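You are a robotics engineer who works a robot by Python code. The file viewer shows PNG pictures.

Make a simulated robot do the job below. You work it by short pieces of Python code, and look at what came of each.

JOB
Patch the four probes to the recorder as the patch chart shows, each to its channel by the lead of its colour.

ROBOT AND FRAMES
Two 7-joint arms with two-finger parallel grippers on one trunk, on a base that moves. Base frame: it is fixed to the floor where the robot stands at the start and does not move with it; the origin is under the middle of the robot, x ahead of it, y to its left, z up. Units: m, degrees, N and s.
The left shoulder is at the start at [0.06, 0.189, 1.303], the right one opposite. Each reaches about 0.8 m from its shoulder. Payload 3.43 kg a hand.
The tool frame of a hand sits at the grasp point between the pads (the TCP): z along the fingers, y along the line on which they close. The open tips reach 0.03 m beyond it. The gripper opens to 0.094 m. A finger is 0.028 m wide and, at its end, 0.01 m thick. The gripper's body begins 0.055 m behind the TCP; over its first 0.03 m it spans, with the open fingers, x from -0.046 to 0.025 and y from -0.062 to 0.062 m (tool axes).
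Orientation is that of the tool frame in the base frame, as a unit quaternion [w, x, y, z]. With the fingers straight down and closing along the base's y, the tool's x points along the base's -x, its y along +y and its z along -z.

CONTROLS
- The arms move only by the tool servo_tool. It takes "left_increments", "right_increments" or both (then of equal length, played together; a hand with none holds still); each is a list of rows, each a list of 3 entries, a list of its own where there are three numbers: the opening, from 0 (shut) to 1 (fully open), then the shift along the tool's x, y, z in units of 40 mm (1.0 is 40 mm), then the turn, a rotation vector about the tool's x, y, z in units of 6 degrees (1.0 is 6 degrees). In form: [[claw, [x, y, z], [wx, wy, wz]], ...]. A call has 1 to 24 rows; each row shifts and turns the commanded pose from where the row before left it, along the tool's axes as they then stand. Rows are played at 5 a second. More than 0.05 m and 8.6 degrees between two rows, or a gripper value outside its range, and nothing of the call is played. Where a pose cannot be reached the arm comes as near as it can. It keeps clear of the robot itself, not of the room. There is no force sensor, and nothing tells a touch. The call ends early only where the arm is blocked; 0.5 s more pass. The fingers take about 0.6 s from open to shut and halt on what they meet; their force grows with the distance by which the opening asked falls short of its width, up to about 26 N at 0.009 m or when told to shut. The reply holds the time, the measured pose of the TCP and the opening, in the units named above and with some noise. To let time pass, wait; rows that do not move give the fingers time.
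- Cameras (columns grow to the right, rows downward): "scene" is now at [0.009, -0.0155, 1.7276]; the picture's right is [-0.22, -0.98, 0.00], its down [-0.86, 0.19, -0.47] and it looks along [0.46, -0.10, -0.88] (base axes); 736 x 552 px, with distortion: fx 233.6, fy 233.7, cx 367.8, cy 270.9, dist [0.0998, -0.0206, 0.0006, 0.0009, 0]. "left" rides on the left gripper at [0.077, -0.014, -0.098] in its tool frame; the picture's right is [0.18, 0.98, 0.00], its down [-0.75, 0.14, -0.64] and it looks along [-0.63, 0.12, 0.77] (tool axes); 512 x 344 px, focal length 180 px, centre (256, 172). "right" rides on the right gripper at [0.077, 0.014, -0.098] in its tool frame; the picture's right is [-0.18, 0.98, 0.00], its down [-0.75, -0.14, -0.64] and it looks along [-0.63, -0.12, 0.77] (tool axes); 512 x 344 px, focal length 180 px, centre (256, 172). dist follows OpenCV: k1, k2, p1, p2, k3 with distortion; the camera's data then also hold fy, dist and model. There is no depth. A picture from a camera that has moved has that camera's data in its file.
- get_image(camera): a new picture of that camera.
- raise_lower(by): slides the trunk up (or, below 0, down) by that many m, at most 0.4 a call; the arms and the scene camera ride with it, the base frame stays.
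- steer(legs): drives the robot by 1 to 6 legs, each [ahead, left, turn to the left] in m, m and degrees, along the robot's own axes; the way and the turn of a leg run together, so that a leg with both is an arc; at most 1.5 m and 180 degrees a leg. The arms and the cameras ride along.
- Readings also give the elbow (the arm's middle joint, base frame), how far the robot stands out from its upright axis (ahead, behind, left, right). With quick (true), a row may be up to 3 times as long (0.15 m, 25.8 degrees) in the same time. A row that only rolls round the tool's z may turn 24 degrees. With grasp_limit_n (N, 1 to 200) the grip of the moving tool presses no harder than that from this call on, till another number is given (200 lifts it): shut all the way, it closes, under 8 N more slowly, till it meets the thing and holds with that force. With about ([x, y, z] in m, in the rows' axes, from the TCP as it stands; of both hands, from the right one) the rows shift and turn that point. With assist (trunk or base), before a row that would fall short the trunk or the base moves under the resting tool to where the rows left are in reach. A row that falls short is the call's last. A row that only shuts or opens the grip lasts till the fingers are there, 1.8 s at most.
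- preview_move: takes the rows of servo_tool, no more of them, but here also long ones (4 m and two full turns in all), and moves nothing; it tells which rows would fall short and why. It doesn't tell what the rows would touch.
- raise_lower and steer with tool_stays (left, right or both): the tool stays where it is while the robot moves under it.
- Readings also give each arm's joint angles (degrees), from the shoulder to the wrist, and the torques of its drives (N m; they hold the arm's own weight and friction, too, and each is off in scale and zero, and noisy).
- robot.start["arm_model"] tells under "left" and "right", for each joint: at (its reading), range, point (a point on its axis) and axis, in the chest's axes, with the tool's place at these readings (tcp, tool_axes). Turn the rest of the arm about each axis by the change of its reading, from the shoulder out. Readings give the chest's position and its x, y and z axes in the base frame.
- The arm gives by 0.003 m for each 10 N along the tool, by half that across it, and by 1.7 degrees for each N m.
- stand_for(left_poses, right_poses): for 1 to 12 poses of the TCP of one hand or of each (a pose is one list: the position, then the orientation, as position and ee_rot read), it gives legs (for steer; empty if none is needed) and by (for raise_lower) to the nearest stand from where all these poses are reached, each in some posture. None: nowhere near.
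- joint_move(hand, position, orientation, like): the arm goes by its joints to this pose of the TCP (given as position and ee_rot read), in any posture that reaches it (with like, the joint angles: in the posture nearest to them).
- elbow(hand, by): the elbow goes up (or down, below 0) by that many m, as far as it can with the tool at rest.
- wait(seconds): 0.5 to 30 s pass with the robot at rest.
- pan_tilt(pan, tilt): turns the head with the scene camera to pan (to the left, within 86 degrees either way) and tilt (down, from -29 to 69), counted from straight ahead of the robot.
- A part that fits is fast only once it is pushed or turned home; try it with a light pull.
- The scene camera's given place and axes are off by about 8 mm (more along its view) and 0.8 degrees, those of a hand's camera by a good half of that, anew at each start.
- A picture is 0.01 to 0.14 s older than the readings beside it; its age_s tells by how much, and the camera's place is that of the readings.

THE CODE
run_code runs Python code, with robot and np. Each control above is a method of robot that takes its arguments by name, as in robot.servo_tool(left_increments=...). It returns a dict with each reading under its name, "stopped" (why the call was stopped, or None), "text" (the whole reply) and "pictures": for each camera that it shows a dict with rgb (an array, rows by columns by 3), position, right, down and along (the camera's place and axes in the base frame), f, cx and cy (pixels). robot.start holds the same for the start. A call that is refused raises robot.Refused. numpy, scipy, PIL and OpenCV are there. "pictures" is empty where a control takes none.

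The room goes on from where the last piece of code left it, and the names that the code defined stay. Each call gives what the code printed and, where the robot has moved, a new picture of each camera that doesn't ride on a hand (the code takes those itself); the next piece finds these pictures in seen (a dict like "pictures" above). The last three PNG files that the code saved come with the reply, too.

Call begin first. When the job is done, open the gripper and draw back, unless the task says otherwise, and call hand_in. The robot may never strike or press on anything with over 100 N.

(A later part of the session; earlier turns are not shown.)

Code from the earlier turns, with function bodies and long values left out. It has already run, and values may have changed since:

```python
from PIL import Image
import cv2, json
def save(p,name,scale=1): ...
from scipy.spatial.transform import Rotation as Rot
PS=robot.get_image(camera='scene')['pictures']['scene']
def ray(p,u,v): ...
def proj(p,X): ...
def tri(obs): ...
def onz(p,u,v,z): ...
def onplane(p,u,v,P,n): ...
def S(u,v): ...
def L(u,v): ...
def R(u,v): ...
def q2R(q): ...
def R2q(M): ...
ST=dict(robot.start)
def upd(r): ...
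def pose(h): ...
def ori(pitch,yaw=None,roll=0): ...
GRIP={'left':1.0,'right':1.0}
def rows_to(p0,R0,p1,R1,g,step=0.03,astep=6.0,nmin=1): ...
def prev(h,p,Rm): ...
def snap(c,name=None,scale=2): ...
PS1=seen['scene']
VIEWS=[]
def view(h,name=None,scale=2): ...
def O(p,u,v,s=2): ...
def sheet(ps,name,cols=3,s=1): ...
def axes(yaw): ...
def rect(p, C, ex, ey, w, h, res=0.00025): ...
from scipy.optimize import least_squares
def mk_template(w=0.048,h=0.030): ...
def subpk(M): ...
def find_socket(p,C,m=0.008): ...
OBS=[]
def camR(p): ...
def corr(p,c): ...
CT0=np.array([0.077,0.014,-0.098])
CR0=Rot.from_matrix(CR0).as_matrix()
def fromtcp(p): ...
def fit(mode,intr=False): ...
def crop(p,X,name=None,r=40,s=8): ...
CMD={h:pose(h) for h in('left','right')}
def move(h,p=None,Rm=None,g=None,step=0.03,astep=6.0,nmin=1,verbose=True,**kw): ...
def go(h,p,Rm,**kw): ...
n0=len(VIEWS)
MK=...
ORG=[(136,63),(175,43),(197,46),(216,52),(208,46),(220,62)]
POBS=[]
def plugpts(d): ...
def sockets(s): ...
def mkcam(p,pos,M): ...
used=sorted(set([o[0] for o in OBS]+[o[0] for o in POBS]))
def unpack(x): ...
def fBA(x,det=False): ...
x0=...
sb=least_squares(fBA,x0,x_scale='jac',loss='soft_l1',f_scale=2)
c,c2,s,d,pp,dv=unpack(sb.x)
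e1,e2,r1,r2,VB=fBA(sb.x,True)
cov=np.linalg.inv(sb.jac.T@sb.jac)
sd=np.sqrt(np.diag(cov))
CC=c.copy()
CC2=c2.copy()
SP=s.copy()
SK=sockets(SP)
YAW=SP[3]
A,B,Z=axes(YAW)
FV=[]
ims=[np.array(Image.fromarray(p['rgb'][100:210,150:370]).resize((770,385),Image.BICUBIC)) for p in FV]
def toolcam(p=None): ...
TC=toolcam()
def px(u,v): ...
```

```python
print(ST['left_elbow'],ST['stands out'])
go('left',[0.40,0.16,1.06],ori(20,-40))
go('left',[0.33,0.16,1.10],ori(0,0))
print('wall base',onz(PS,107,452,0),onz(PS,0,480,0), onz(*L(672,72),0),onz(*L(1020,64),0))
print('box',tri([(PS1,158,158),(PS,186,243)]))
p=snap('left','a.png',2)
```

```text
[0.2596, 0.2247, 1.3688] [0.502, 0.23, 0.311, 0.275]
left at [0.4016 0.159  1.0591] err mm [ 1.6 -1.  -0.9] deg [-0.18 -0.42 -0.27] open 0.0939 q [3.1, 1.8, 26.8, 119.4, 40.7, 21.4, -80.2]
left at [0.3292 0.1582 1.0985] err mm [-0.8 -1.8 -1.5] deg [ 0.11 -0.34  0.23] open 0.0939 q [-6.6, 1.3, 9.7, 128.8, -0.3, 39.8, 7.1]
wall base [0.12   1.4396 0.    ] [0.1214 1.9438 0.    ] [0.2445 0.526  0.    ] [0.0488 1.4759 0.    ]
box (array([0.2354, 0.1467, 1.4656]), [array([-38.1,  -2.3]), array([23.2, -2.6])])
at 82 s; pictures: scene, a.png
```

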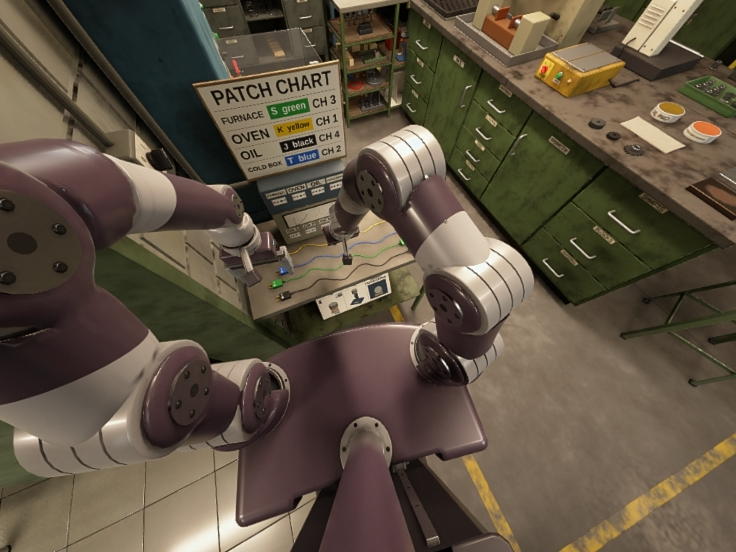

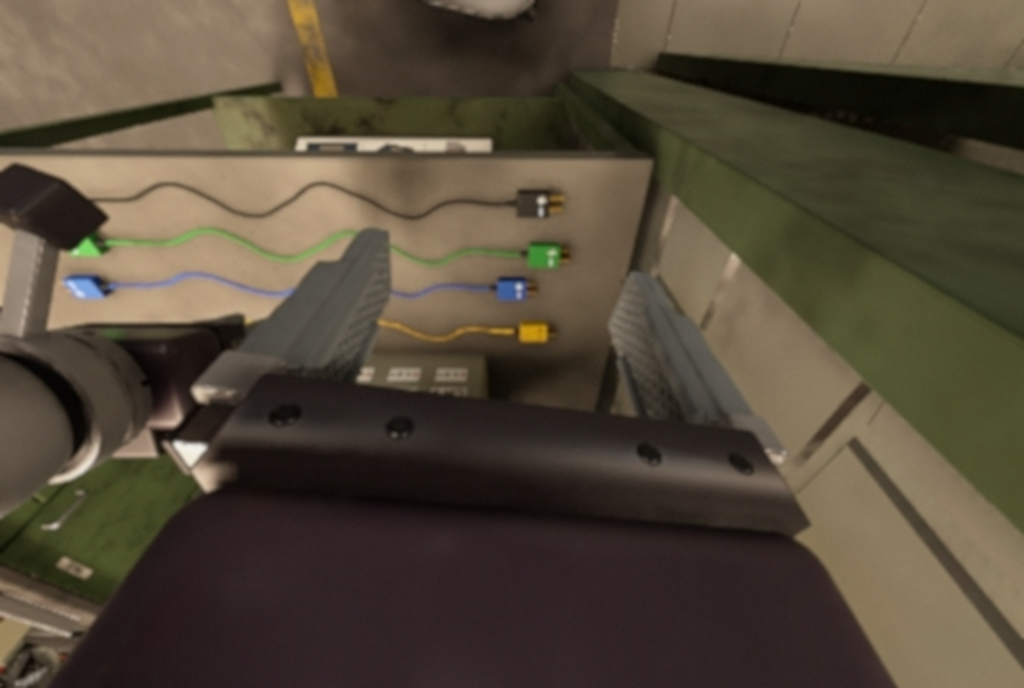

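```python
PD=dict(L=0.0328,W=0.025,H=0.0126,Lp=0.015,s=0.0111,rp=0.0020,rm=0.0024,mx=0.008,my=0.0058,sl=0.0042,sw=0.0009)
def pin_pts(y,r,D):
    th=np.linspace(0,2*np.pi,16,endpoint=False); out=[]
    for x,rr in((0,r),(D['Lp']-0.003,r),(D['Lp']-0.0012,0.75*r),(D['Lp'],0.3*r)):
        out.append(np.c_[np.full(16,x),y+rr*np.cos(th),rr*np.sin(th)])
    return np.vstack(out)
def polys(p,t,Rp,D):
    Lb,W,H=D['L'],D['W']/2,D['H']/2; cam=Rp.T@(p['position']-t); out=[]
    th=np.linspace(0,2*np.pi,16,endpoint=False)
    pins=[(6,pin_pts(D['s']/2,D['rp'],D)),(6,pin_pts(-D['s']/2,D['rm'],D))]
    boot=[(9,np.vstack([np.c_[np.full(16,x),r*np.cos(th),r*np.sin(th)] for x,r in((-Lb-0.01,0.002),(-Lb-0.02,0.002))])),(7,np.vstack([np.c_[np.full(16,x),r*np.cos(th),r*np.sin(th)] for x,r in((-Lb,0.0037),(-Lb-0.01,0.0026))]))]
    if cam[0]<=0: out+=pins
    if cam[0]>=-Lb: out+=boot
    if cam[0]>0: out.append((2,[(0,-W,-H),(0,W,-H),(0,W,H),(0,-W,H)]))
    if cam[0]<-Lb: out.append((2,[(-Lb,-W,-H),(-Lb,W,-H),(-Lb,W,H),(-Lb,-W,H)]))
    for sg in(1,-1):
        if sg*cam[1]>W: out.append((3,[(0,sg*W,-H),(-Lb,sg*W,-H),(-Lb,sg*W,H),(0,sg*W,H)]))
    if cam[2]<-H: out.append((4,[(0,-W,-H),(0,W,-H),(-Lb,W,-H),(-Lb,-W,-H)]))
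    if cam[2]>H:
        out.append((1,[(0,-W,H),(0,W,H),(-Lb,W,H),(-Lb,-W,H)]))
        for y,a,b in((D['my'],D['sl'],D['sw']),(D['my'],D['sw'],D['sl']),(-D['my'],D['sw'],D['sl'])):
            out.append((5,[(-D['mx']+i*a,y+j*b,H) for i,j in((1,1),(1,-1),(-1,-1),(-1,1))]))
    if cam[0]>0: out+=pins
    if cam[0]<-Lb: out+=boot[::-1]
    return [(l,proj(p,np.array(P,float)@Rp.T+t)) for l,P in out]
SS=8
def labels(p,t,Rp,D,roi):
    u0,v0,w,h=roi; Lm=np.zeros((h*SS,w*SS),np.uint8)
    for l,uv in polys(p,t,Rp,D):
        q=((uv-[u0,v0]+.5)*SS-.5)
        cv2.fillConvexPoly(Lm,cv2.convexHull(np.round(q*16).astype(np.int32)),int(l),8,4)
    return Lm
def cover(Lm,ls,blur):
    h,w=Lm.shape[0]//SS,Lm.shape[1]//SS
    return np.stack([cv2.GaussianBlur(cv2.resize((Lm==l).astype(np.float32),(w,h),interpolation=cv2.INTER_AREA),(0,0),blur) for l in ls])
def get_roi(p,t,Rp,D,m=8):
    uv=np.vstack([x for l,x in polys(p,t,Rp,D) if l!=9]); a=np.maximum(np.floor(uv.min(0))-m,0).astype(int); b=np.minimum(np.ceil(uv.max(0))+m,[512,344]).astype(int)
    return a[0],a[1],b[0]-a[0],b[1]-a[1]
def fit_plug(views,fun,x0,steps,prior=None,iters=8,blur=0.75,masks=None,verbose=False):
    # fun(x)->(t,R,D)
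    x=np.array(x0,float); steps=np.array(steps,float)
    for it in range(iters):
        t,Rp,D=fun(x); Js=[];rs=[]
        for vi,p in enumerate(views):
            roi=get_roi(p,t,Rp,D); u0,v0,w,h=roi
            I=p['rgb'][v0:v0+h,u0:u0+w].astype(np.float32)
            extra=1.2 if it<iters//3 else 0
            if extra: I=cv2.GaussianBlur(I,(0,0),extra)
            bl=np.hypot(blur,extra)
            Lm=labels(p,t,Rp,D,roi); ls=list(np.unique(Lm)); C=cover(Lm,ls,bl)
            Wt=cv2.dilate(((1-C[0])>0.1).astype(np.uint8),np.ones((5,5),np.uint8)).astype(np.float32)
            if 9 in ls: Wt*=cv2.dilate((C[ls.index(9)]>0.2).astype(np.uint8),np.ones((3,3),np.uint8))==0
            if masks is not None and masks[vi] is not None: Wt*=masks[vi][v0:v0+h,u0:u0+w]
            M=(C*Wt).reshape(len(ls),-1).T; col=np.linalg.solve(M.T@M+1e-2*np.eye(len(ls)),M.T@(I*Wt[...,None]).reshape(-1,3))
            F=np.broadcast_to(col[:,None,None,:],(len(ls),h,w,3)).copy()
            for k,l in enumerate(ls):
                if l in(0,1):
                    wk=(C[k]**12).astype(np.float32); den=cv2.GaussianBlur(wk,(0,0),2.0)+1e-3
                    F[k]=(cv2.GaussianBlur(I*wk[...,None],(0,0),2.0)+1e-3*col[k])/den[...,None]
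            def ren(xx): return (cover(labels(p,*fun(xx),roi),ls,bl)[...,None]*F).sum(0)
            r=(I-(C[...,None]*F).sum(0)); wr=Wt/np.sqrt(1+(np.linalg.norm(r,axis=2)/35)**2)
            sel=Wt>0; J=[]
            for k in range(len(x)):
                dx=np.zeros(len(x)); dx[k]=steps[k]
                J.append((((ren(x+dx)-ren(x-dx))/2)*wr[...,None])[sel].ravel())
            Js.append(np.array(J).T); rs.append((r*wr[...,None])[sel].ravel())
        J=np.vstack(Js)/40; r=np.concatenate(rs)/40
        Hh=J.T@J+1e-3*np.eye(len(x)); g=J.T@r
        if prior is not None:
            wp=(steps/np.array(prior[1]))**2; Hh+=np.diag(wp); g+=wp*(np.array(prior[0])-x)/steps
        dx=np.linalg.solve(Hh,g)*steps*1.2; x+=dx
        if verbose: print(it,x,np.sqrt(np.mean(r**2))*40)
    return x,np.sqrt(np.diag(np.linalg.inv(Hh)))*steps,np.sqrt(np.mean(r**2))*40
def overlay(p,t,Rp,D=None,r=42,s=6,extra=None,ctr=None):
    D=D or PD
    im,(u0,v0)=crop(p,t+Rp@[-0.012,0,0] if ctr is None else ctr,r=r,s=s); im=im.copy()
    for l,uv in polys(p,t,Rp,D):
        if l==9: continue
        q=(uv-[u0,v0]+.5)*s-.5; cv2.polylines(im,[cv2.convexHull(np.round(q*16).astype(np.int32))],True,(255,0,255),1,cv2.LINE_AA,4)
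    for uv in (extra or []):
        q=(uv-[u0,v0]+.5)*s-.5; cv2.polylines(im,[np.round(q*16).astype(np.int32)],True,(0,255,255),1,cv2.LINE_AA,4)
    return im
def Rz(a): return Rot.from_euler('z',a,degrees=True).as_matrix()
def grid(ims,name,cols=3):
    ims=list(ims)+[np.zeros_like(ims[0])]*(-len(ims)%cols)
    Image.fromarray(np.vstack([np.hstack(ims[i:i+cols]) for i in range(0,len(ims),cols)])).save(name)
vs=[VB[k] for k in range(n0-1,n0+5)]
keys=['L','W','H','Lp','s','mx','my','sl','sw','rp','rm']
fun=lambda x:(x[:3],Rz(x[3]),dict(PD,**dict(zip(keys,x[4:]))))
import time; t0=time.time()
x,sd,e=fit_plug(vs,fun,np.r_[pp,[PD[k] for k in keys]],[2e-4]*3+[0.6]+[2e-4]*len(keys),iters=6)
print(x[:4],dict(zip(keys,np.round(x[4:]*1e3,2))),sd*1e3,e,time.time()-t0)
grid([overlay(p,*fun(x)) for p in vs],'a.png')
```

```text
[  0.5096  -0.3028   0.8299 -80.4431] {'L': np.float64(33.21), 'W': np.float64(24.92), 'H': np.float64(11.86), 'Lp': np.float64(13.8), 's': np.float64(10.93), 'mx': np.float64(8.86), 'my': np.float64(5.74), 'sl': np.float64(3.77), 'sw': np.float64(0.39), 'rp': np.float64(1.16), 'rm': np.float64(1.58)} [ 0.0226  0.0533  0.0417 69.6928  0.065   0.0547  0.0907  0.1354  0.0523  0.0595  0.0398  0.0612  0.0127  0.0368  0.0316] 6.595606099968446 6.048198699951172
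at 82 s; pictures: a.png
```

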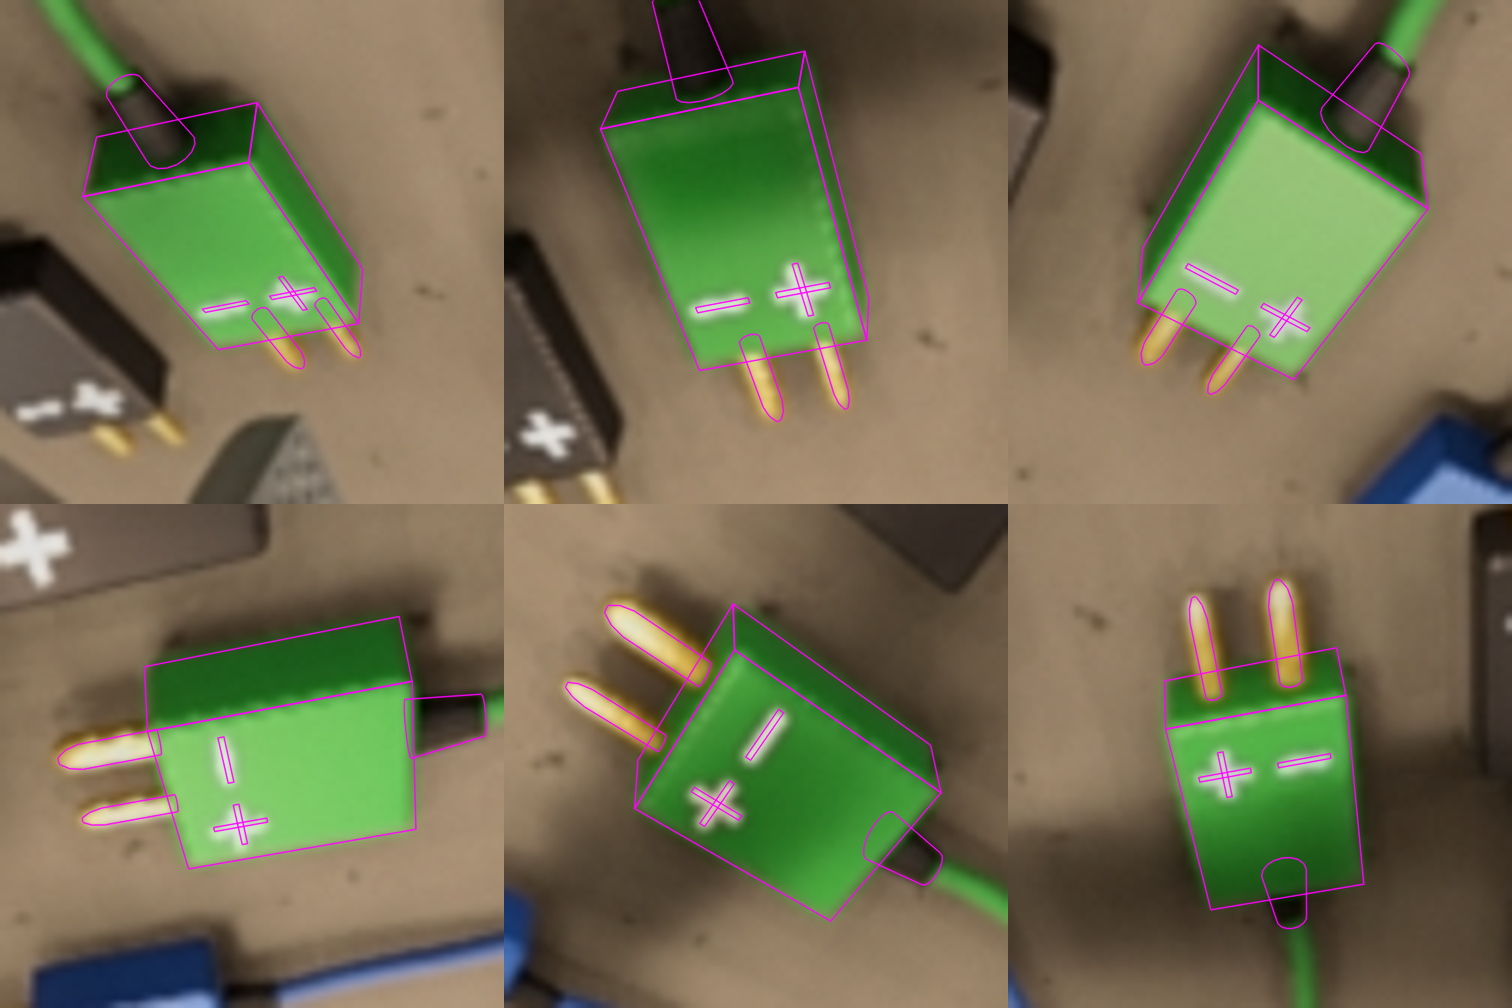

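```python
PD.update(L=0.0332,W=0.025,H=0.0122,Lp=0.0145,s=0.0111,mx=0.0086,my=0.0057,sl=0.004,sw=0.0006,rp=0.0015,rm=0.0019)
ZP=0.8298  # height of the plug's middle on the table
CAL={'right':dict(cc=CC,cc2=CC2,CT=CT0,CR=CR0)}
def camtool(h):
    k=CAL[h]; return k['CT']+k['CR']@k['cc2'][:3], k['CR']@Rot.from_rotvec(k['cc2'][3:]).as_matrix()
def best(p):
    h=p['hand']; a=corr(p,CAL[h]['cc']); ct,cr=camtool(h)
    M=Rot.from_matrix([camR(a),p['R']@cr]).mean().as_matrix()
    return mkcam(p,(a['position']+p['tcp']+p['R']@ct)/2,M)
def tool_of(q):
    ct,cr=camtool(q['hand']); Rt=camR(q)@cr.T; return q['position']-Rt@ct,Rt
def on_table(views,x0,iters=8):
    fun=lambda x:(np.array([x[0],x[1],x[3]]),Rz(x[2]),PD)
    x,sd,e=fit_plug(views,fun,np.r_[x0[:3],ZP],[2e-4,2e-4,0.6,2e-4],prior=(np.r_[x0[:3],ZP],[1,1,1000,1e-4]),iters=iters)
    return x,e,fun(x)
def guess(p,plus,minus,s=2):
    a=onz(*O(p,*plus,s),ZP+PD['H']/2); b=onz(*O(p,*minus,s),ZP+PD['H']/2); d=a-b; yaw=np.degrees(np.arctan2(d[1],d[0]))-90
    c=(a+b)/2+Rz(yaw)@[PD['mx'],0,0]; return np.array([c[0],c[1],yaw])
pv=best(VIEWS[n0-1]); PLUG={}
ims=[]
for nm,(a,b) in dict(yR=((648,189),(621,195)),bR=((505,259),(483,263)),gR=((375,233),(351,238)),kR=((311,268),(290,271))).items():
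    g=guess(pv,a,b); g[2]=-80
    x,e,f=on_table([pv,best(VIEWS[n0]),best(VIEWS[n0-2])],g); PLUG[nm]=x; print(nm,x,e); ims.append(overlay(best(VIEWS[n0]),*f))
PHI=22; FWD=0.031; TZ=0.8590
def grasp_pose(x,dz=0,phi=None):
    t=np.array([x[0],x[1],0])-Rz(x[2])@[FWD,0,0]; t[2]=TZ+dz
    return t,ori(PHI,x[2])
GRIP['right']=0.38
go('right',[0.53,-0.2,0.95],ori(22,-30))
go('right',*grasp_pose(PLUG['yR'],0.03))
p=best(view('right'))
x,e,f=on_table([p],PLUG['yR']); print(x,e); ims.append(overlay(p,*f)); grid(ims,'b.png'); save(p,'a.png',2)
```

```text
yR [  0.6353  -0.2874 -78.3715   0.8289] 7.963448238584544
bR [  0.57    -0.3282 -79.5944   0.8293] 7.396278350660289
gR [  0.5088  -0.3029 -81.6107   0.8294] 6.5727745064499965
kR [  0.4677  -0.325  -80.6878   0.8293] 7.4872289295562116
right at [ 0.532  -0.1991  0.9511] err mm [2.  0.9 1.1] deg [-0.02 -0.06  0.26] open 0.036 q [-4.0, 32.7, 30.4, 88.0, -50.5, 16.0, 81.2]
right at [ 0.6325 -0.2571  0.8916] err mm [ 3.4 -0.1  2.6] deg [-0.03 -0.1   0.21] open 0.036 q [-0.7, 74.4, 8.7, 43.1, -27.5, 52.5, 95.7]
[  0.6358  -0.2861 -79.4091   0.8298] 6.482235516030643
at 87 s; pictures: scene, b.png, a.png
```

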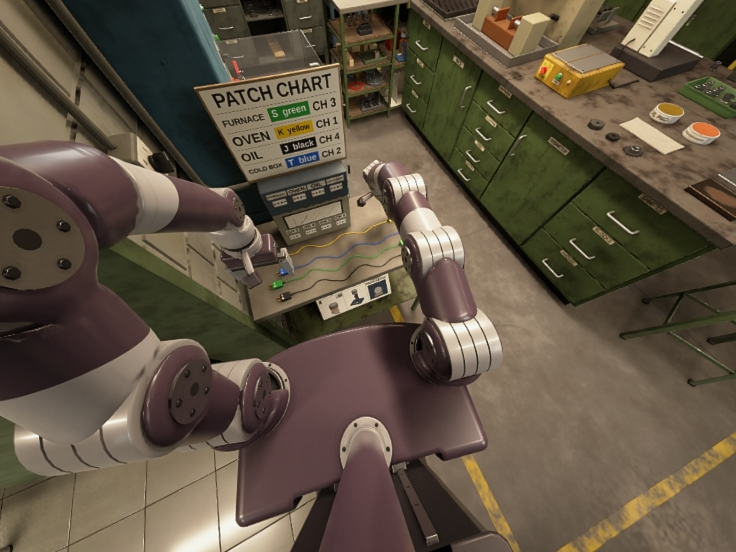

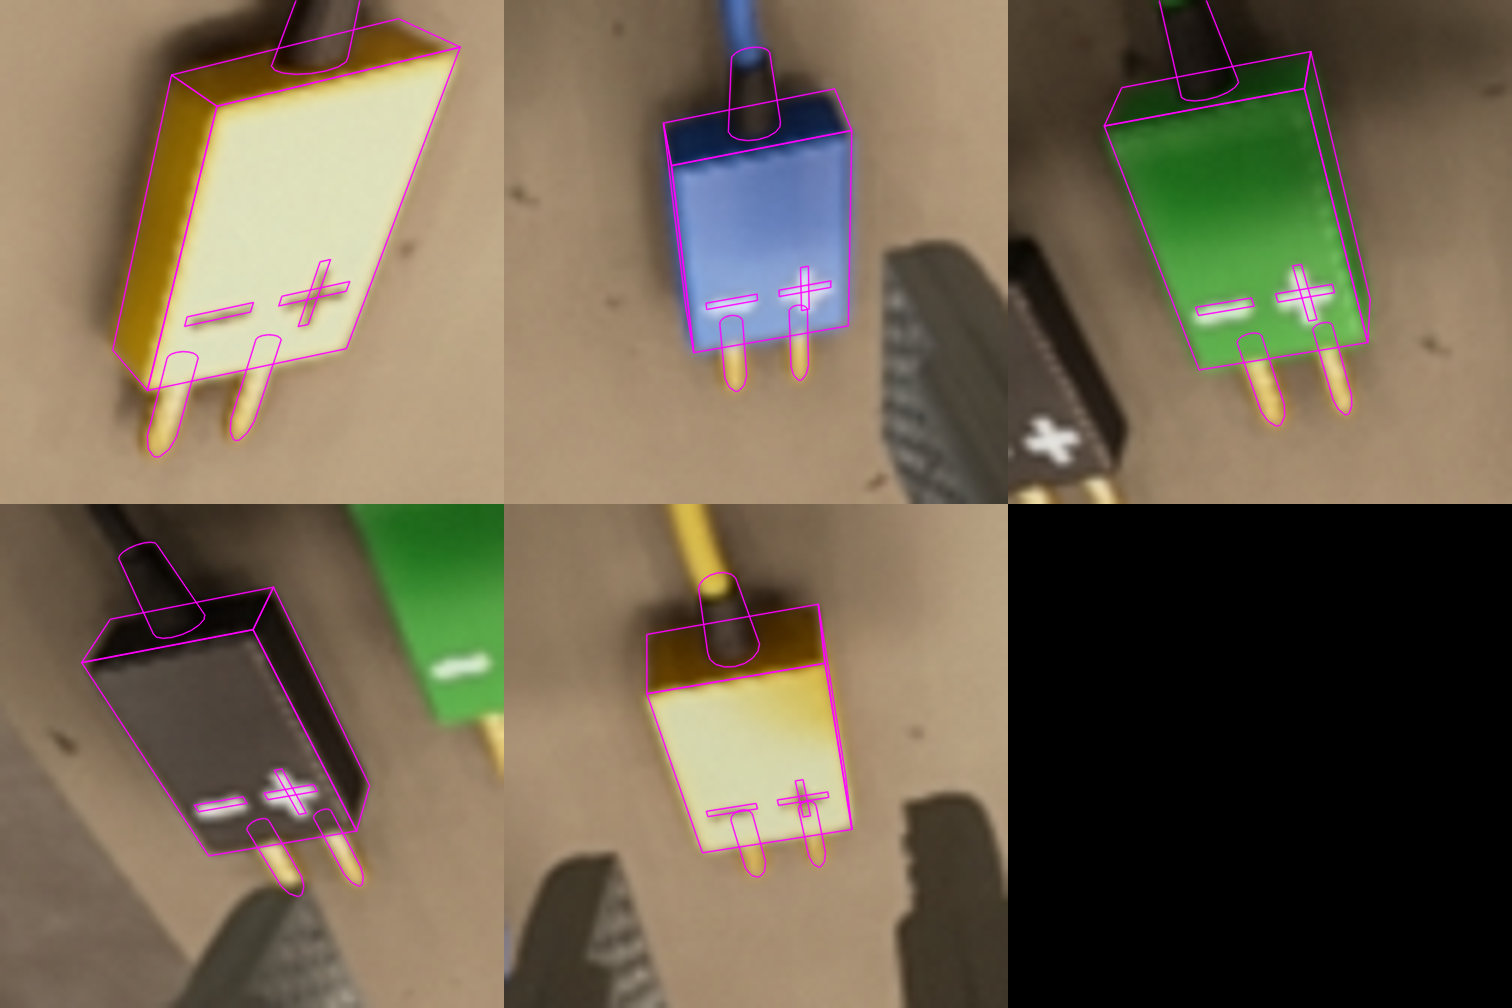

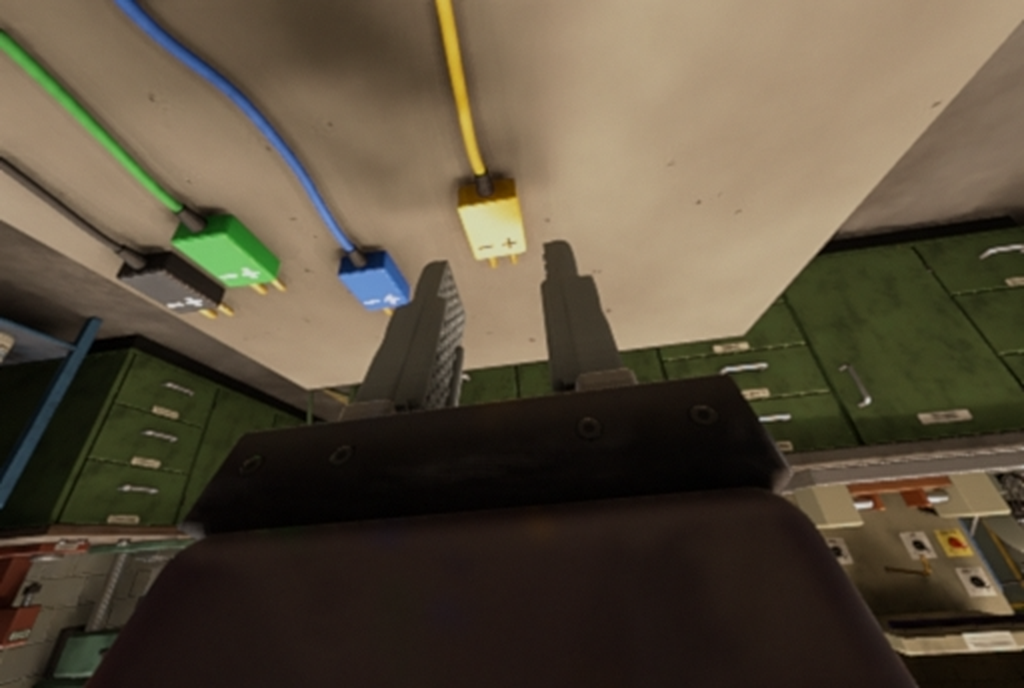

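```python
def nudge(h,dp=(0,0,0),dR=None,**kw):
    p0,R0=CMD[h]; kw.setdefault('verbose',False)
    return move(h,p0+np.array(dp,float),R0 if dR is None else dR@R0,**kw)
def servo_to(h,q,t,Rt,**kw):
    t0,R0=tool_of(q); return nudge(h,t-t0,Rt@R0.T,**kw)
def fingers(q,opening):
    t,Rt=tool_of(q); out=[]
    for sg in(1,-1):
        out.append(proj(q,np.array([(0.0135,sg*opening/2,0.015),(0.0135,sg*opening/2,0.029),(-0.014,sg*opening/2,0.029),(-0.014,sg*opening/2,0.015)])@Rt.T+t))
    return out
def fmask(q,opening):
    # pixels not hidden by the fingers' rear faces
    t,Rt=tool_of(q); M=np.ones((344,512),np.uint8)
    for sg in(1,-1):
        P=np.array([(x,sg*(opening/2+y),z) for x in(0.014,-0.014) for y,z in((0,0.03),(0.009,0.03),(0.014,0.012),(0.02,-0.04),(0,-0.04))])
        cv2.fillConvexPoly(M,cv2.convexHull(np.round(proj(q,P@Rt.T+t)*16).astype(np.int32)),0,8,4)
    return M
servo_to('right',p,*grasp_pose(x,0.012),step=0.01)
p=best(view('right')); x,e,f=on_table([p],x); t,Rt=tool_of(p); print(x,e,'plug in tool',Rt.T@(f[0]-t),t)
ims=[overlay(p,*f,extra=fingers(p,ST['right_opening']))]
servo_to('right',p,*grasp_pose(x,0.0),step=0.005)
p=best(view('right')); x,e,f=on_table([p],x); t,Rt=tool_of(p); print(x,e,'plug in tool',Rt.T@(f[0]-t),t,ST['right_joint torques'],ST['right_joint angles'])
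ims.append(overlay(p,*f,extra=fingers(p,ST['right_opening']))); grid(ims,'a.png',2)
```

```text
[  0.635   -0.2843 -79.1828   0.8297] 7.430817613987322 plug in tool [-0.0136  0.0021  0.0477] [ 0.6274 -0.2547  0.8689]
[  0.6362  -0.2849 -78.9962   0.8298] 7.462520216074621 plug in tool [-0.018   0.0004  0.0402] [ 0.6301 -0.2537  0.8603] [-0.65, -24.24, -10.52, -5.39, -0.31, 0.08, 0.0] [-1.1, 80.4, 7.4, 38.7, -27.6, 53.0, 97.3]
at 90 s; pictures: scene, a.png
```

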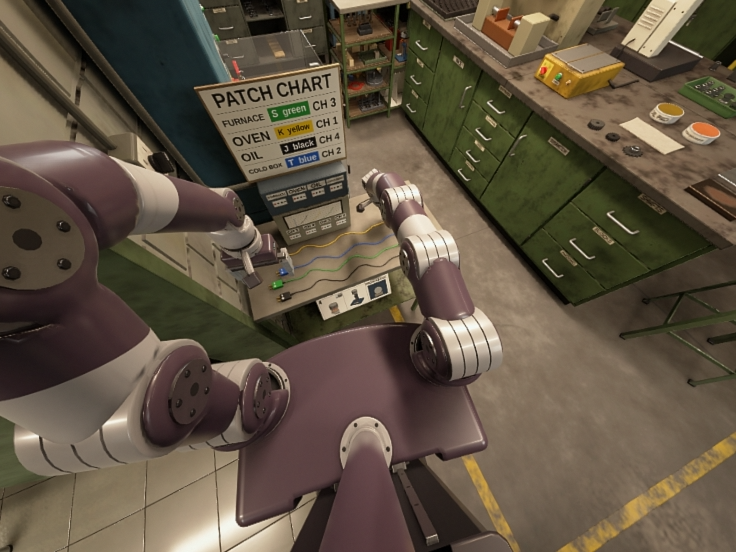

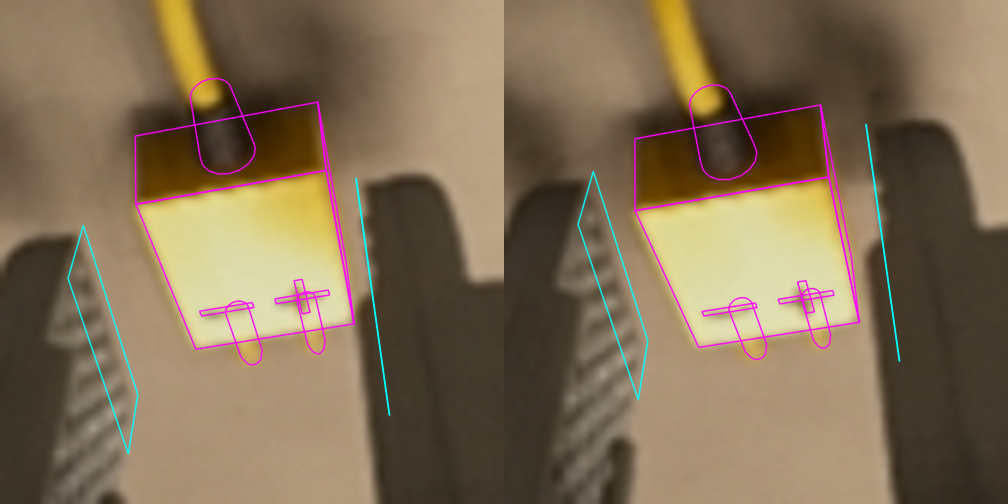

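```python
nudge('right',[0,0,-0.001])
p=best(view('right')); x,e,f=on_table([p],x); t,Rt=tool_of(p); print(x,e,'plug in tool',Rt.T@(f[0]-t),t)
ims=[overlay(p,*f,extra=fingers(p,ST['right_opening']))]
move('right',g=0.0,nmin=1,grasp_limit_n=200)
p=best(view('right')); x,e,f=on_table([p],x); t,Rt=tool_of(p); print(x,e,'plug in tool',Rt.T@(f[0]-t),t,ST['right_opening'])
ims.append(overlay(p,*f,extra=fingers(p,ST['right_opening'])))
HELD=(Rt.T@(f[0]-t),Rt.T@f[1])
nudge('right',[0,0,0.04],step=0.01)
p=best(view('right')); t,Rt=tool_of(p); print(ST['right_opening'])
ims.append(overlay(p,t+Rt@HELD[0],Rt@HELD[1])); grid(ims,'a.png',3)
```

```text
[  0.6358  -0.2854 -78.6057   0.8298] 7.244090736865481 plug in tool [-0.019   0.0001  0.04  ] [ 0.6298 -0.2534  0.8598]
right at [ 0.6306 -0.2539  0.8603] err mm [1.5 0.6 2.8] deg [-0.15 -0.13  0.  ] open 0.0248 q [-1.1, 80.8, 7.1, 38.3, -27.5, 53.3, 97.1]
[  0.6357  -0.2865 -81.727    0.8297] 8.526612262637167 plug in tool [-0.0189 -0.0009  0.0404] [ 0.6307 -0.2542  0.8601] 0.0248
0.0248
at 94 s; pictures: scene, a.png
```

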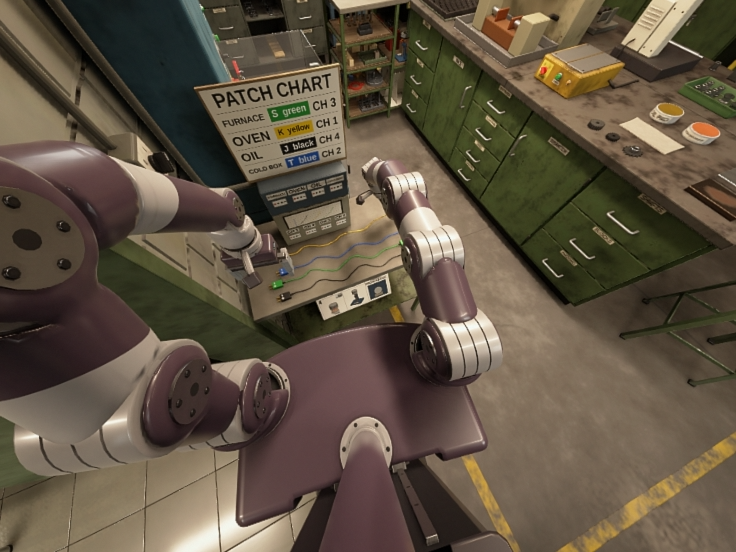

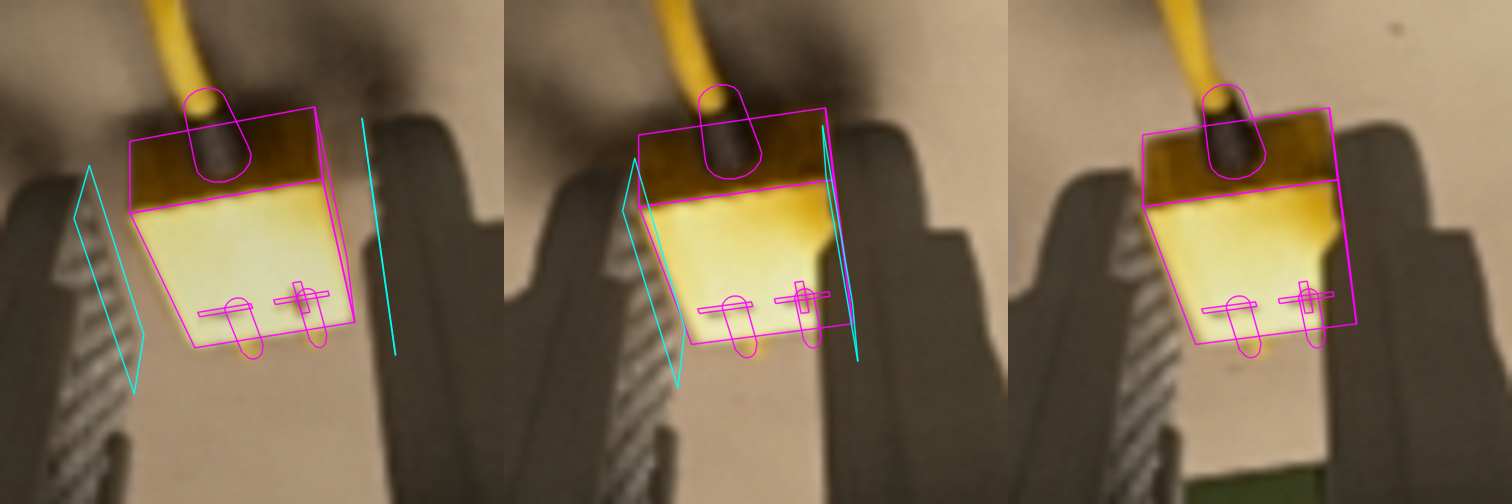

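```python
def fmask(q,opening):
    t,Rt=tool_of(q); M=np.zeros((344,512),np.uint8); sg=1 if q['hand']=='right' else -1
    for prof in ([(0.0,0.030),(0.009,0.03),(0.014,0.012),(0,0.012)],[(-0.0025,0.017),(0.014,0.017),(0.02,-0.04),(-0.0025,-0.04)]):
        P=np.array([(x,sg*(opening/2+y),z) for x in(0.014,-0.014) for y,z in prof])
        cv2.fillConvexPoly(M,cv2.convexHull(np.round(proj(q,P@Rt.T+t)*16).astype(np.int32)),1,8,4)
    return (cv2.dilate(M,np.ones((3,3),np.uint8))==0).astype(np.float32)
def in_hand(q,H0,sig=(1e-2,1e-2,1e-4,0.1,0.1,0.5),iters=6):
    t,Rt=tool_of(q); t0=t+Rt@H0[0]; R0=Rt@H0[1]
    fun=lambda x:(t0+R0@x[:3],R0@Rot.from_rotvec(np.radians(x[3:6])).as_matrix(),PD)
    x,sd,e=fit_plug([q],fun,np.zeros(6),[2e-4]*3+[0.7]*3,prior=(np.zeros(6),sig),iters=iters,masks=[fmask(q,ST[q['hand']+'_opening'])])
    f=fun(x); print(' in-hand change mm',np.round(x[:3]*1e3,2),'deg',np.round(x[3:],2),'sd',np.round(sd[:3]*1e3,2),np.round(sd[3:],2),'e %.1f'%e)
    return (Rt.T@(f[0]-t),Rt.T@f[1]),f
def nominal(H):
    # plug square in the fingers: keep its pitch only
    ax=H[1][:,0].copy(); ax[1]=0; ax/=np.linalg.norm(ax); ay=np.array([0,1.,0]); t=H[0].copy(); t[1]=0
    return t,np.stack([ax,ay,np.cross(ax,ay)],1)
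H0=nominal(HELD); print(H0)
H1,f=in_hand(p,H0); print(H1[0]); ims=[overlay(p,*f)]
H2,f=in_hand(p,H0,sig=(1e-2,1e-2,1e-2,10,10,10)); ims.append(overlay(p,*f))
q=dict(p); q['rgb']=(p['rgb']*(0.4+0.6*fmask(p,0.0248)[...,None])).astype(np.uint8); t,Rt=tool_of(p)
ims.append(overlay(q,t+Rt@H0[0],Rt@H0[1])); grid(ims,'a.png')
```

```text
(array([-0.0189,  0.    ,  0.0404]), array([[-0.927 ,  0.    , -0.3752],
       [ 0.    ,  1.    ,  0.    ],
       [ 0.3752,  0.    , -0.927 ]]))
 in-hand change mm [ 0.37  0.08 -0.04] deg [ 0.01 -0.01 -0.04] sd [0.14 0.15 0.1 ] [0.1  0.1  0.28] e 6.9
[-0.0192  0.0001  0.0406]
 in-hand change mm [ 2.1  -0.38 -1.43] deg [-0.18 -0.3  -0.16] sd [0.65 0.22 0.55] [0.6  0.31 0.38] e 6.9
at 94 s; pictures: a.png
```

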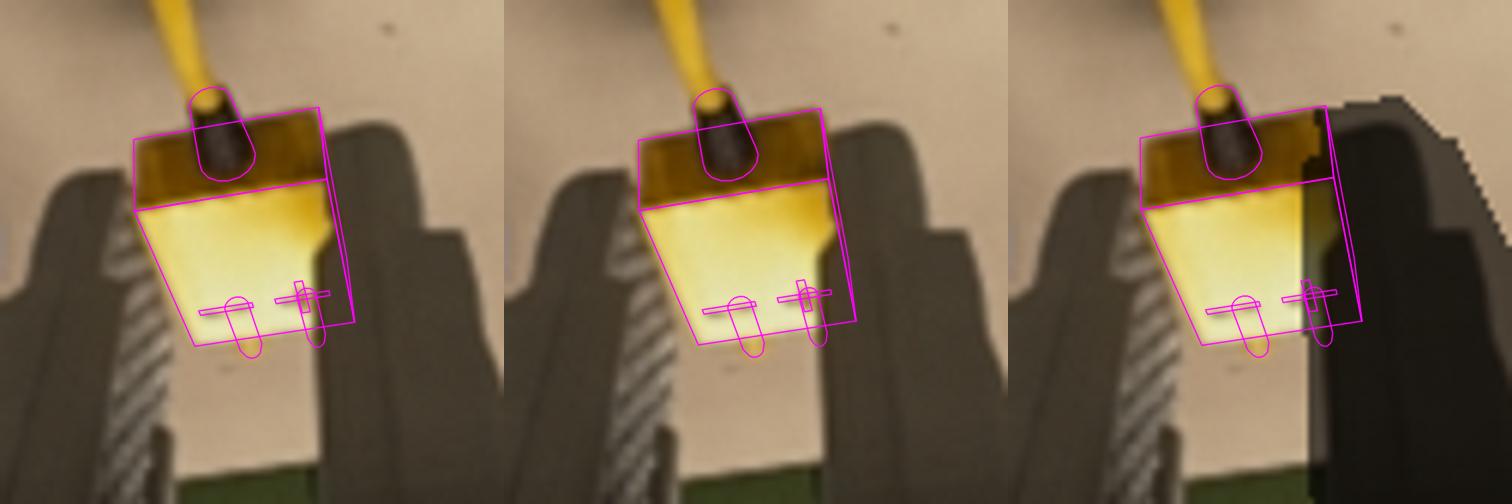

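```python
HELD=H1
def plug_target(sock,gap,dy=0,dz=0,H=None):
    # tool pose that puts the plug's front face `gap` before the socket
    H=H or HELD
    Rp=Rz(YAW); tp=SK[sock]-A*gap+B*dy+Z*dz
    Rt=Rp@H[1].T; return tp-Rt@H[0],Rt
go('left',[0.30,0.19,1.16],ori(0,0))
go('right',[0.57,-0.21,0.92],ori(22,-35),step=0.02)
go('right',*plug_target('CH4',0.06,dy=-0.04,dz=0.04),step=0.02)
s1=snap('scene')
go('right',*plug_target('CH1',0.05,dz=0.02),step=0.02)
p=best(view('right','a.png'))
s2=snap('scene')
def scrop(s,box=(220,160,450,330),k=5): return np.array(Image.fromarray(s['rgb']).crop(box).resize((int((box[2]-box[0])*k),int((box[3]-box[1])*k)),Image.LANCZOS))
grid([scrop(s1,k=3.3),scrop(s2,k=3.3)],'b.png',2)
```

```text
left at [0.2994 0.189  1.1585] err mm [-0.6 -1.  -1.5] deg [ 0.   -0.46  0.  ] open 0.0939 q [0.2, -8.4, 5.0, 131.6, 0.0, 51.2, -0.1]
right at [ 0.5714 -0.2079  0.9222] err mm [1.4 2.1 2.2] deg [-0.29  0.08 -0.04] open 0.0248 q [-3.2, 43.9, 26.9, 76.1, -42.2, 20.6, 76.4]
right at [ 0.5483 -0.1106  0.9378] err mm [0.5 0.3 0.9] deg [-0.77 -0.28 -0.03] open 0.0248 q [-9.3, 53.4, -4.3, 106.2, -11.6, 2.6, 10.6]
right at [0.5196 0.1151 0.9167] err mm [ 1.6  2.2 -0.2] deg [-0.18 -0.09 -0.15] open 0.0248 q [-37.2, 56.3, 10.5, 77.1, -32.5, 18.9, 56.3]
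at 103 s; pictures: scene, a.png, b.png
```

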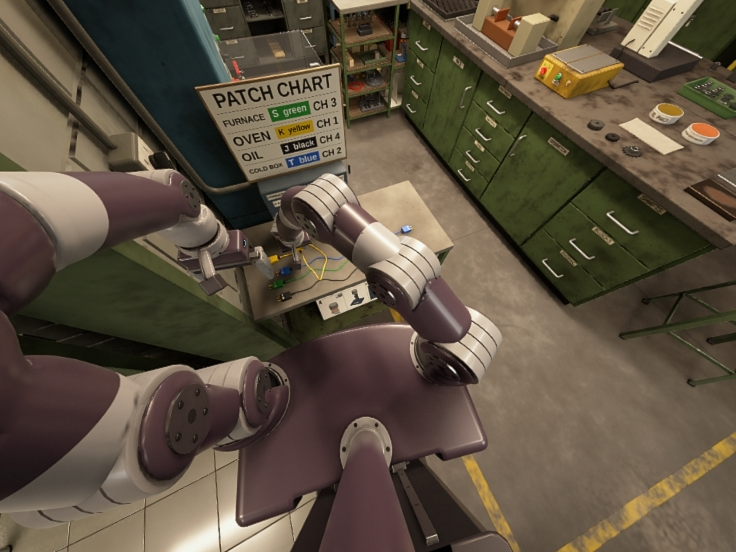

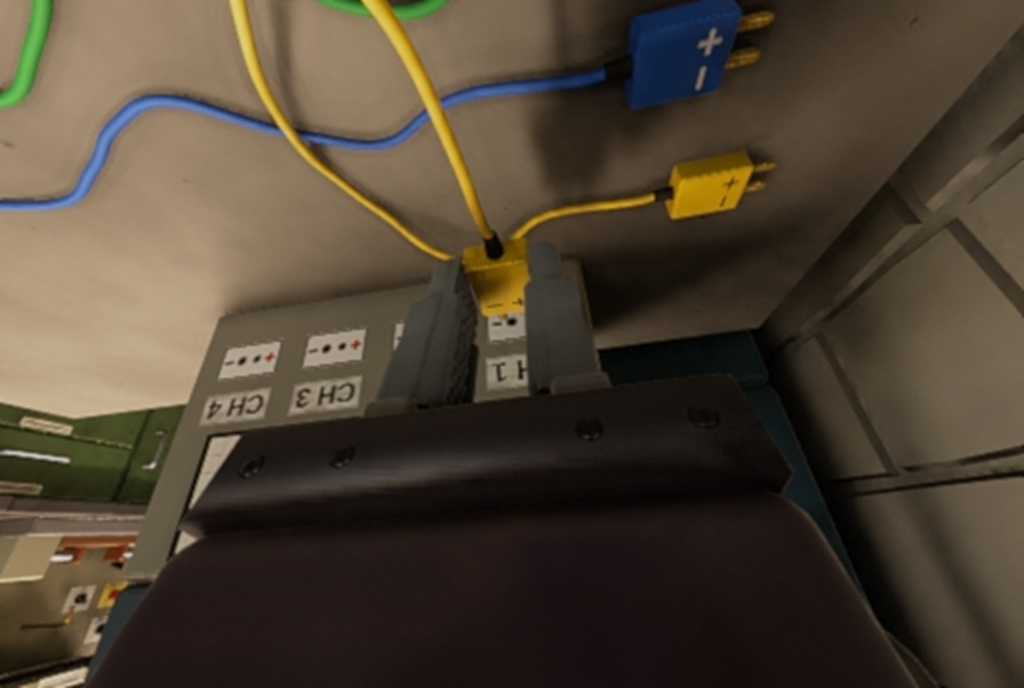

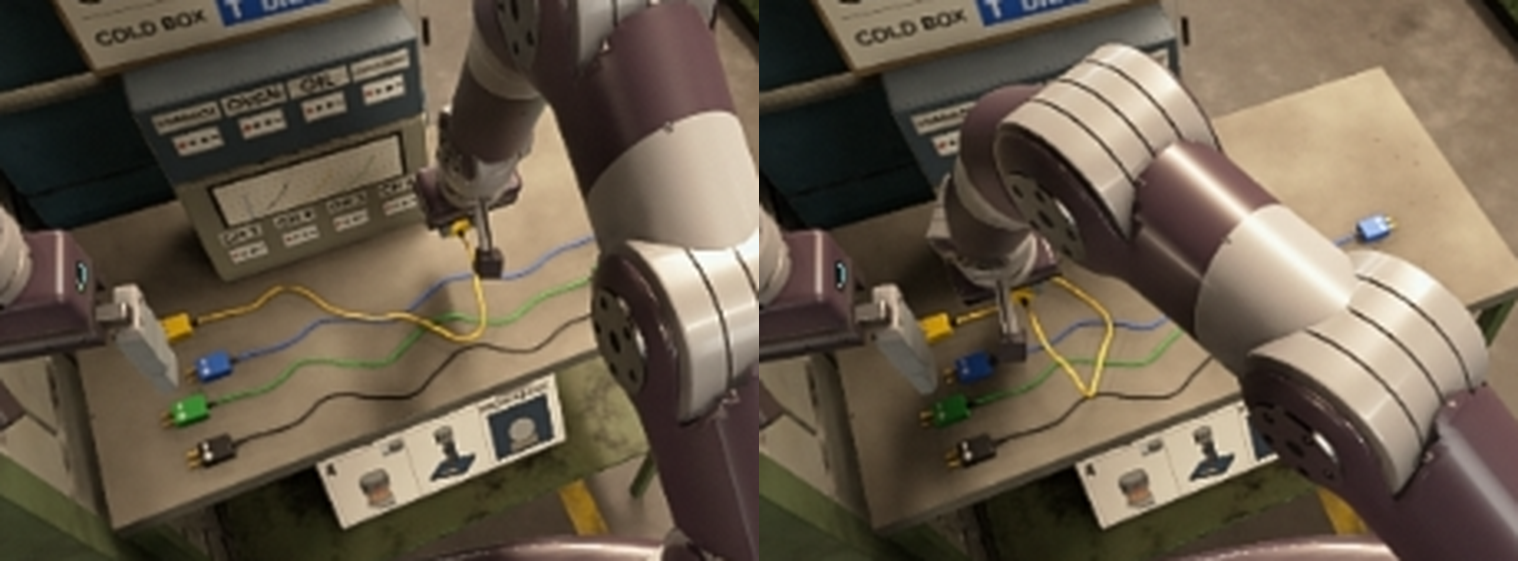

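```python
def occl(q,opening,H=None):
    t,Rt=tool_of(q); M=np.zeros((344,512),np.uint8)
    def fill(P): cv2.fillConvexPoly(M,cv2.convexHull(np.round(proj(q,np.array(P)@Rt.T+t)*16).astype(np.int32)),1,8,4)
    for sg in(1,-1):
        for prof in ([(0.0,0.030),(0.010,0.03),(0.012,0.012),(0,0.012)],[(-0.0025,0.018),(0.015,0.018),(0.021,-0.04),(-0.0025,-0.04)],[(0,-0.03),(0.026,-0.03),(0.026,-0.055),(0,-0.055)]):
            fill([(x,sg*(opening/2+y),z) for x in(0.015,-0.015) for y,z in prof])
    if q['hand']=='right': body=np.array([(0,344),(88,262),(120,212),(366,184),(400,236),(460,344)])
    else: body=np.array([(511,344),(420,262),(392,212),(130,184),(100,236),(20,344)])
    cv2.fillPoly(M,[body.astype(np.int32)],1)
    if H is not None:
        for l,uv in polys(q,t+Rt@H[0],Rt@H[1],dict(PD,rp=0.002,rm=0.0024)): cv2.fillConvexPoly(M,cv2.convexHull(np.round(uv*16).astype(np.int32)),1,8,4)
    return cv2.dilate(M,np.ones((3,3),np.uint8))==0
PC=(SK['CH2']+SK['CH3'])/2+Z*0.09; PW,PH=0.28,0.28; RR=0.00025
def rectm(q,C,w,h,mask):
    I=rect(q,C,-B,-Z,w,h,RR); m=rect(dict(q,rgb=mask.astype(np.uint8)*255),C,-B,-Z,w,h,RR)>250
    return I,m
st=[];
for k,q in VB.items():
    if k>12: continue
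    q['hand']='right'; I,m=rectm(q,PC,PW,PH,occl(q,0.094)); I=I.astype(np.float32)
    m=cv2.erode(m.astype(np.uint8),np.ones((9,9)))>0
    # weight: sharpness of that view on the panel
    ys,xs=np.mgrid[0:I.shape[0]:40,0:I.shape[1]:40]; X=PC-B*((xs-I.shape[1]//2)*RR)[...,None]-Z*((ys-I.shape[0]//2)*RR)[...,None]
    X=X.reshape(-1,3); a=np.linalg.norm(proj(q,X+B*1e-3)-proj(q,X),axis=1)*np.linalg.norm(proj(q,X+Z*1e-3)-proj(q,X),axis=1)
    w=cv2.resize(np.clip(a,0,1).reshape(xs.shape).astype(np.float32)**2,I.shape[1::-1]); w*=cv2.GaussianBlur(m.astype(np.float32),(0,0),6)**4*m
    st.append((I,w))
REF=sum(I*w[...,None] for I,w in st)/(sum(w for I,w in st)[...,None]+1e-9)
Image.fromarray(REF.astype(np.uint8)).save('b.png')
def locate(q,H=None,show=None,m=0.004,quiet=False,thr=0.85):
    mask=occl(q,ST[q['hand']+'_opening'],H); obs=[]; info=[]
    for n,C0 in SK.items():
        for tag,C,w,h in((n,C0,0.048,0.030),(n+'lab',C0+Z*0.031,0.052,0.024)):
            if (C-q['position'])@q['along']<0.03: continue
            I,mk=rectm(q,C,w,h,mask)
            if mk.mean()<0.25: continue
            cx=REF.shape[1]//2+(-B@(C-PC))/RR; cy=REF.shape[0]//2+(-Z@(C-PC))/RR; k=int(m/RR)
            Rf=cv2.getRectSubPix(REF[...,1].astype(np.float32),(I.shape[1]+2*k,I.shape[0]+2*k),(cx,cy))
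            M=np.nan_to_num(cv2.matchTemplate(Rf,I[...,1].astype(np.float32),cv2.TM_CCOEFF_NORMED,mask=mk.astype(np.float32)),nan=-1,posinf=-1,neginf=-1)
            i,j,sc=subpk(M)
            if sc<thr: continue
            ys,xs=np.nonzero(mk); Cc=C-B*(xs.mean()-I.shape[1]//2)*RR-Z*(ys.mean()-I.shape[0]//2)*RR
            X=Cc-B*(i-k)*RR-Z*(j-k)*RR
            obs.append((X,proj(q,Cc),np.sqrt(mk.mean()))); info.append('%s %.2f (%.1f,%.1f)'%(tag,sc,(i-k)*RR*1e3,(j-k)*RR*1e3))
    def cam(x): return mkcam(q,q['position']+x[:3],Rot.from_rotvec(x[3:]).as_matrix()@camR(q))
    def f(x):
        c=cam(x); return np.concatenate([(proj(c,X)-uv)*w/0.15 for X,uv,w in obs]+[x[:3]/0.0008,x[3:]/0.0015])
    s=least_squares(f,np.zeros(6),x_scale=[1e-3]*6,loss='soft_l1',f_scale=1.5)
    if not quiet: print(' locate',len(obs),'shift',np.round(s.x[:3]*1e3,2),np.round(np.degrees(s.x[3:]),2),'rms px %.2f'%(np.sqrt(np.mean(s.fun[:-6]**2))*0.15 if obs else -1), info if show else '')
    return cam(s.x)
def rel(q,sock,H=None):
    H=H or HELD; t,Rt=tool_of(q); tp=t+Rt@H[0]; Rp=Rt@H[1]; tip=tp+Rp@[PD['Lp'],0,0]; F=Rz(YAW)
    d=F.T@(tip-SK[sock]); a=np.degrees(Rot.from_matrix(F.T@Rp).as_rotvec())
    print(' tips to',sock,'mm (in,left,up)',np.round(d*1e3,2),'face gap %.1f'%(-(tp-SK[sock])@A*1e3),'deg',np.round(a,2)); return d,a
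def holes(q,sock):
    th=np.linspace(0,2*np.pi,24)
    return [proj(q,SK[sock]+B*y+r*(np.cos(th)[:,None]*B+np.sin(th)[:,None]*Z)) for y,r in((0.00555,0.0027),(-0.00555,0.0032))]
def shot(q,sock,H=None,r=30,s=8):
    H=H or HELD; t,Rt=tool_of(q); return overlay(q,t+Rt@H[0],Rt@H[1],extra=holes(q,sock),r=r,s=s,ctr=t+Rt@H[0])
q=locate(p,HELD,show=True); rel(q,'CH1'); _=in_hand(q,HELD)
servo_to('right',q,*plug_target('CH1',0.0145+0.008),step=0.01)
p=best(view('right')); q=locate(p,HELD,show=True); rel(q,'CH1'); _=in_hand(q,HELD)
t,Rt=tool_of(q)
grid([shot(q,'CH1'),crop(q,t+Rt@HELD[0],r=30,s=8)[0]],'a.png',2)
```

```text
locate 5 shift [-0.61 -0.42 -0.08] [-0.03  0.01 -0.03] rms px 0.03 ['CH1lab 0.98 (0.5,0.5)', 'CH3 0.99 (1.1,0.6)', 'CH3lab 0.98 (1.1,0.5)', 'CH4 0.99 (1.4,0.5)', 'CH4lab 0.99 (1.3,0.4)']
 tips to CH1 mm (in,left,up) [-34.41   0.98  19.69] face gap 48.9 deg [-0.24 -0.04 -0.14]
 in-hand change mm [-0.88 -0.22 -0.01] deg [-0.01 -0.01 -0.49] sd [0.2  0.17 0.1 ] [0.1 0.1 0.3] e 7.9
 locate 4 shift [-0.24 -0.53  0.02] [-0.05  0.01 -0.02] rms px 0.07 ['CH3 0.98 (1.1,0.2)', 'CH3lab 0.98 (0.9,0.2)', 'CH4 0.99 (1.3,0.1)', 'CH4lab 0.99 (1.1,0.0)']
 tips to CH1 mm (in,left,up) [-8.56 -0.91  1.18] face gap 23.1 deg [-0.18 -0.07 -0.14]
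 in-hand change mm [-0.63 -0.04 -0.02] deg [-0.01 -0.01 -0.21] sd [0.21 0.22 0.1 ] [0.1  0.1  0.37] e 7.5
at 105 s; pictures: scene, b.png, a.png
```

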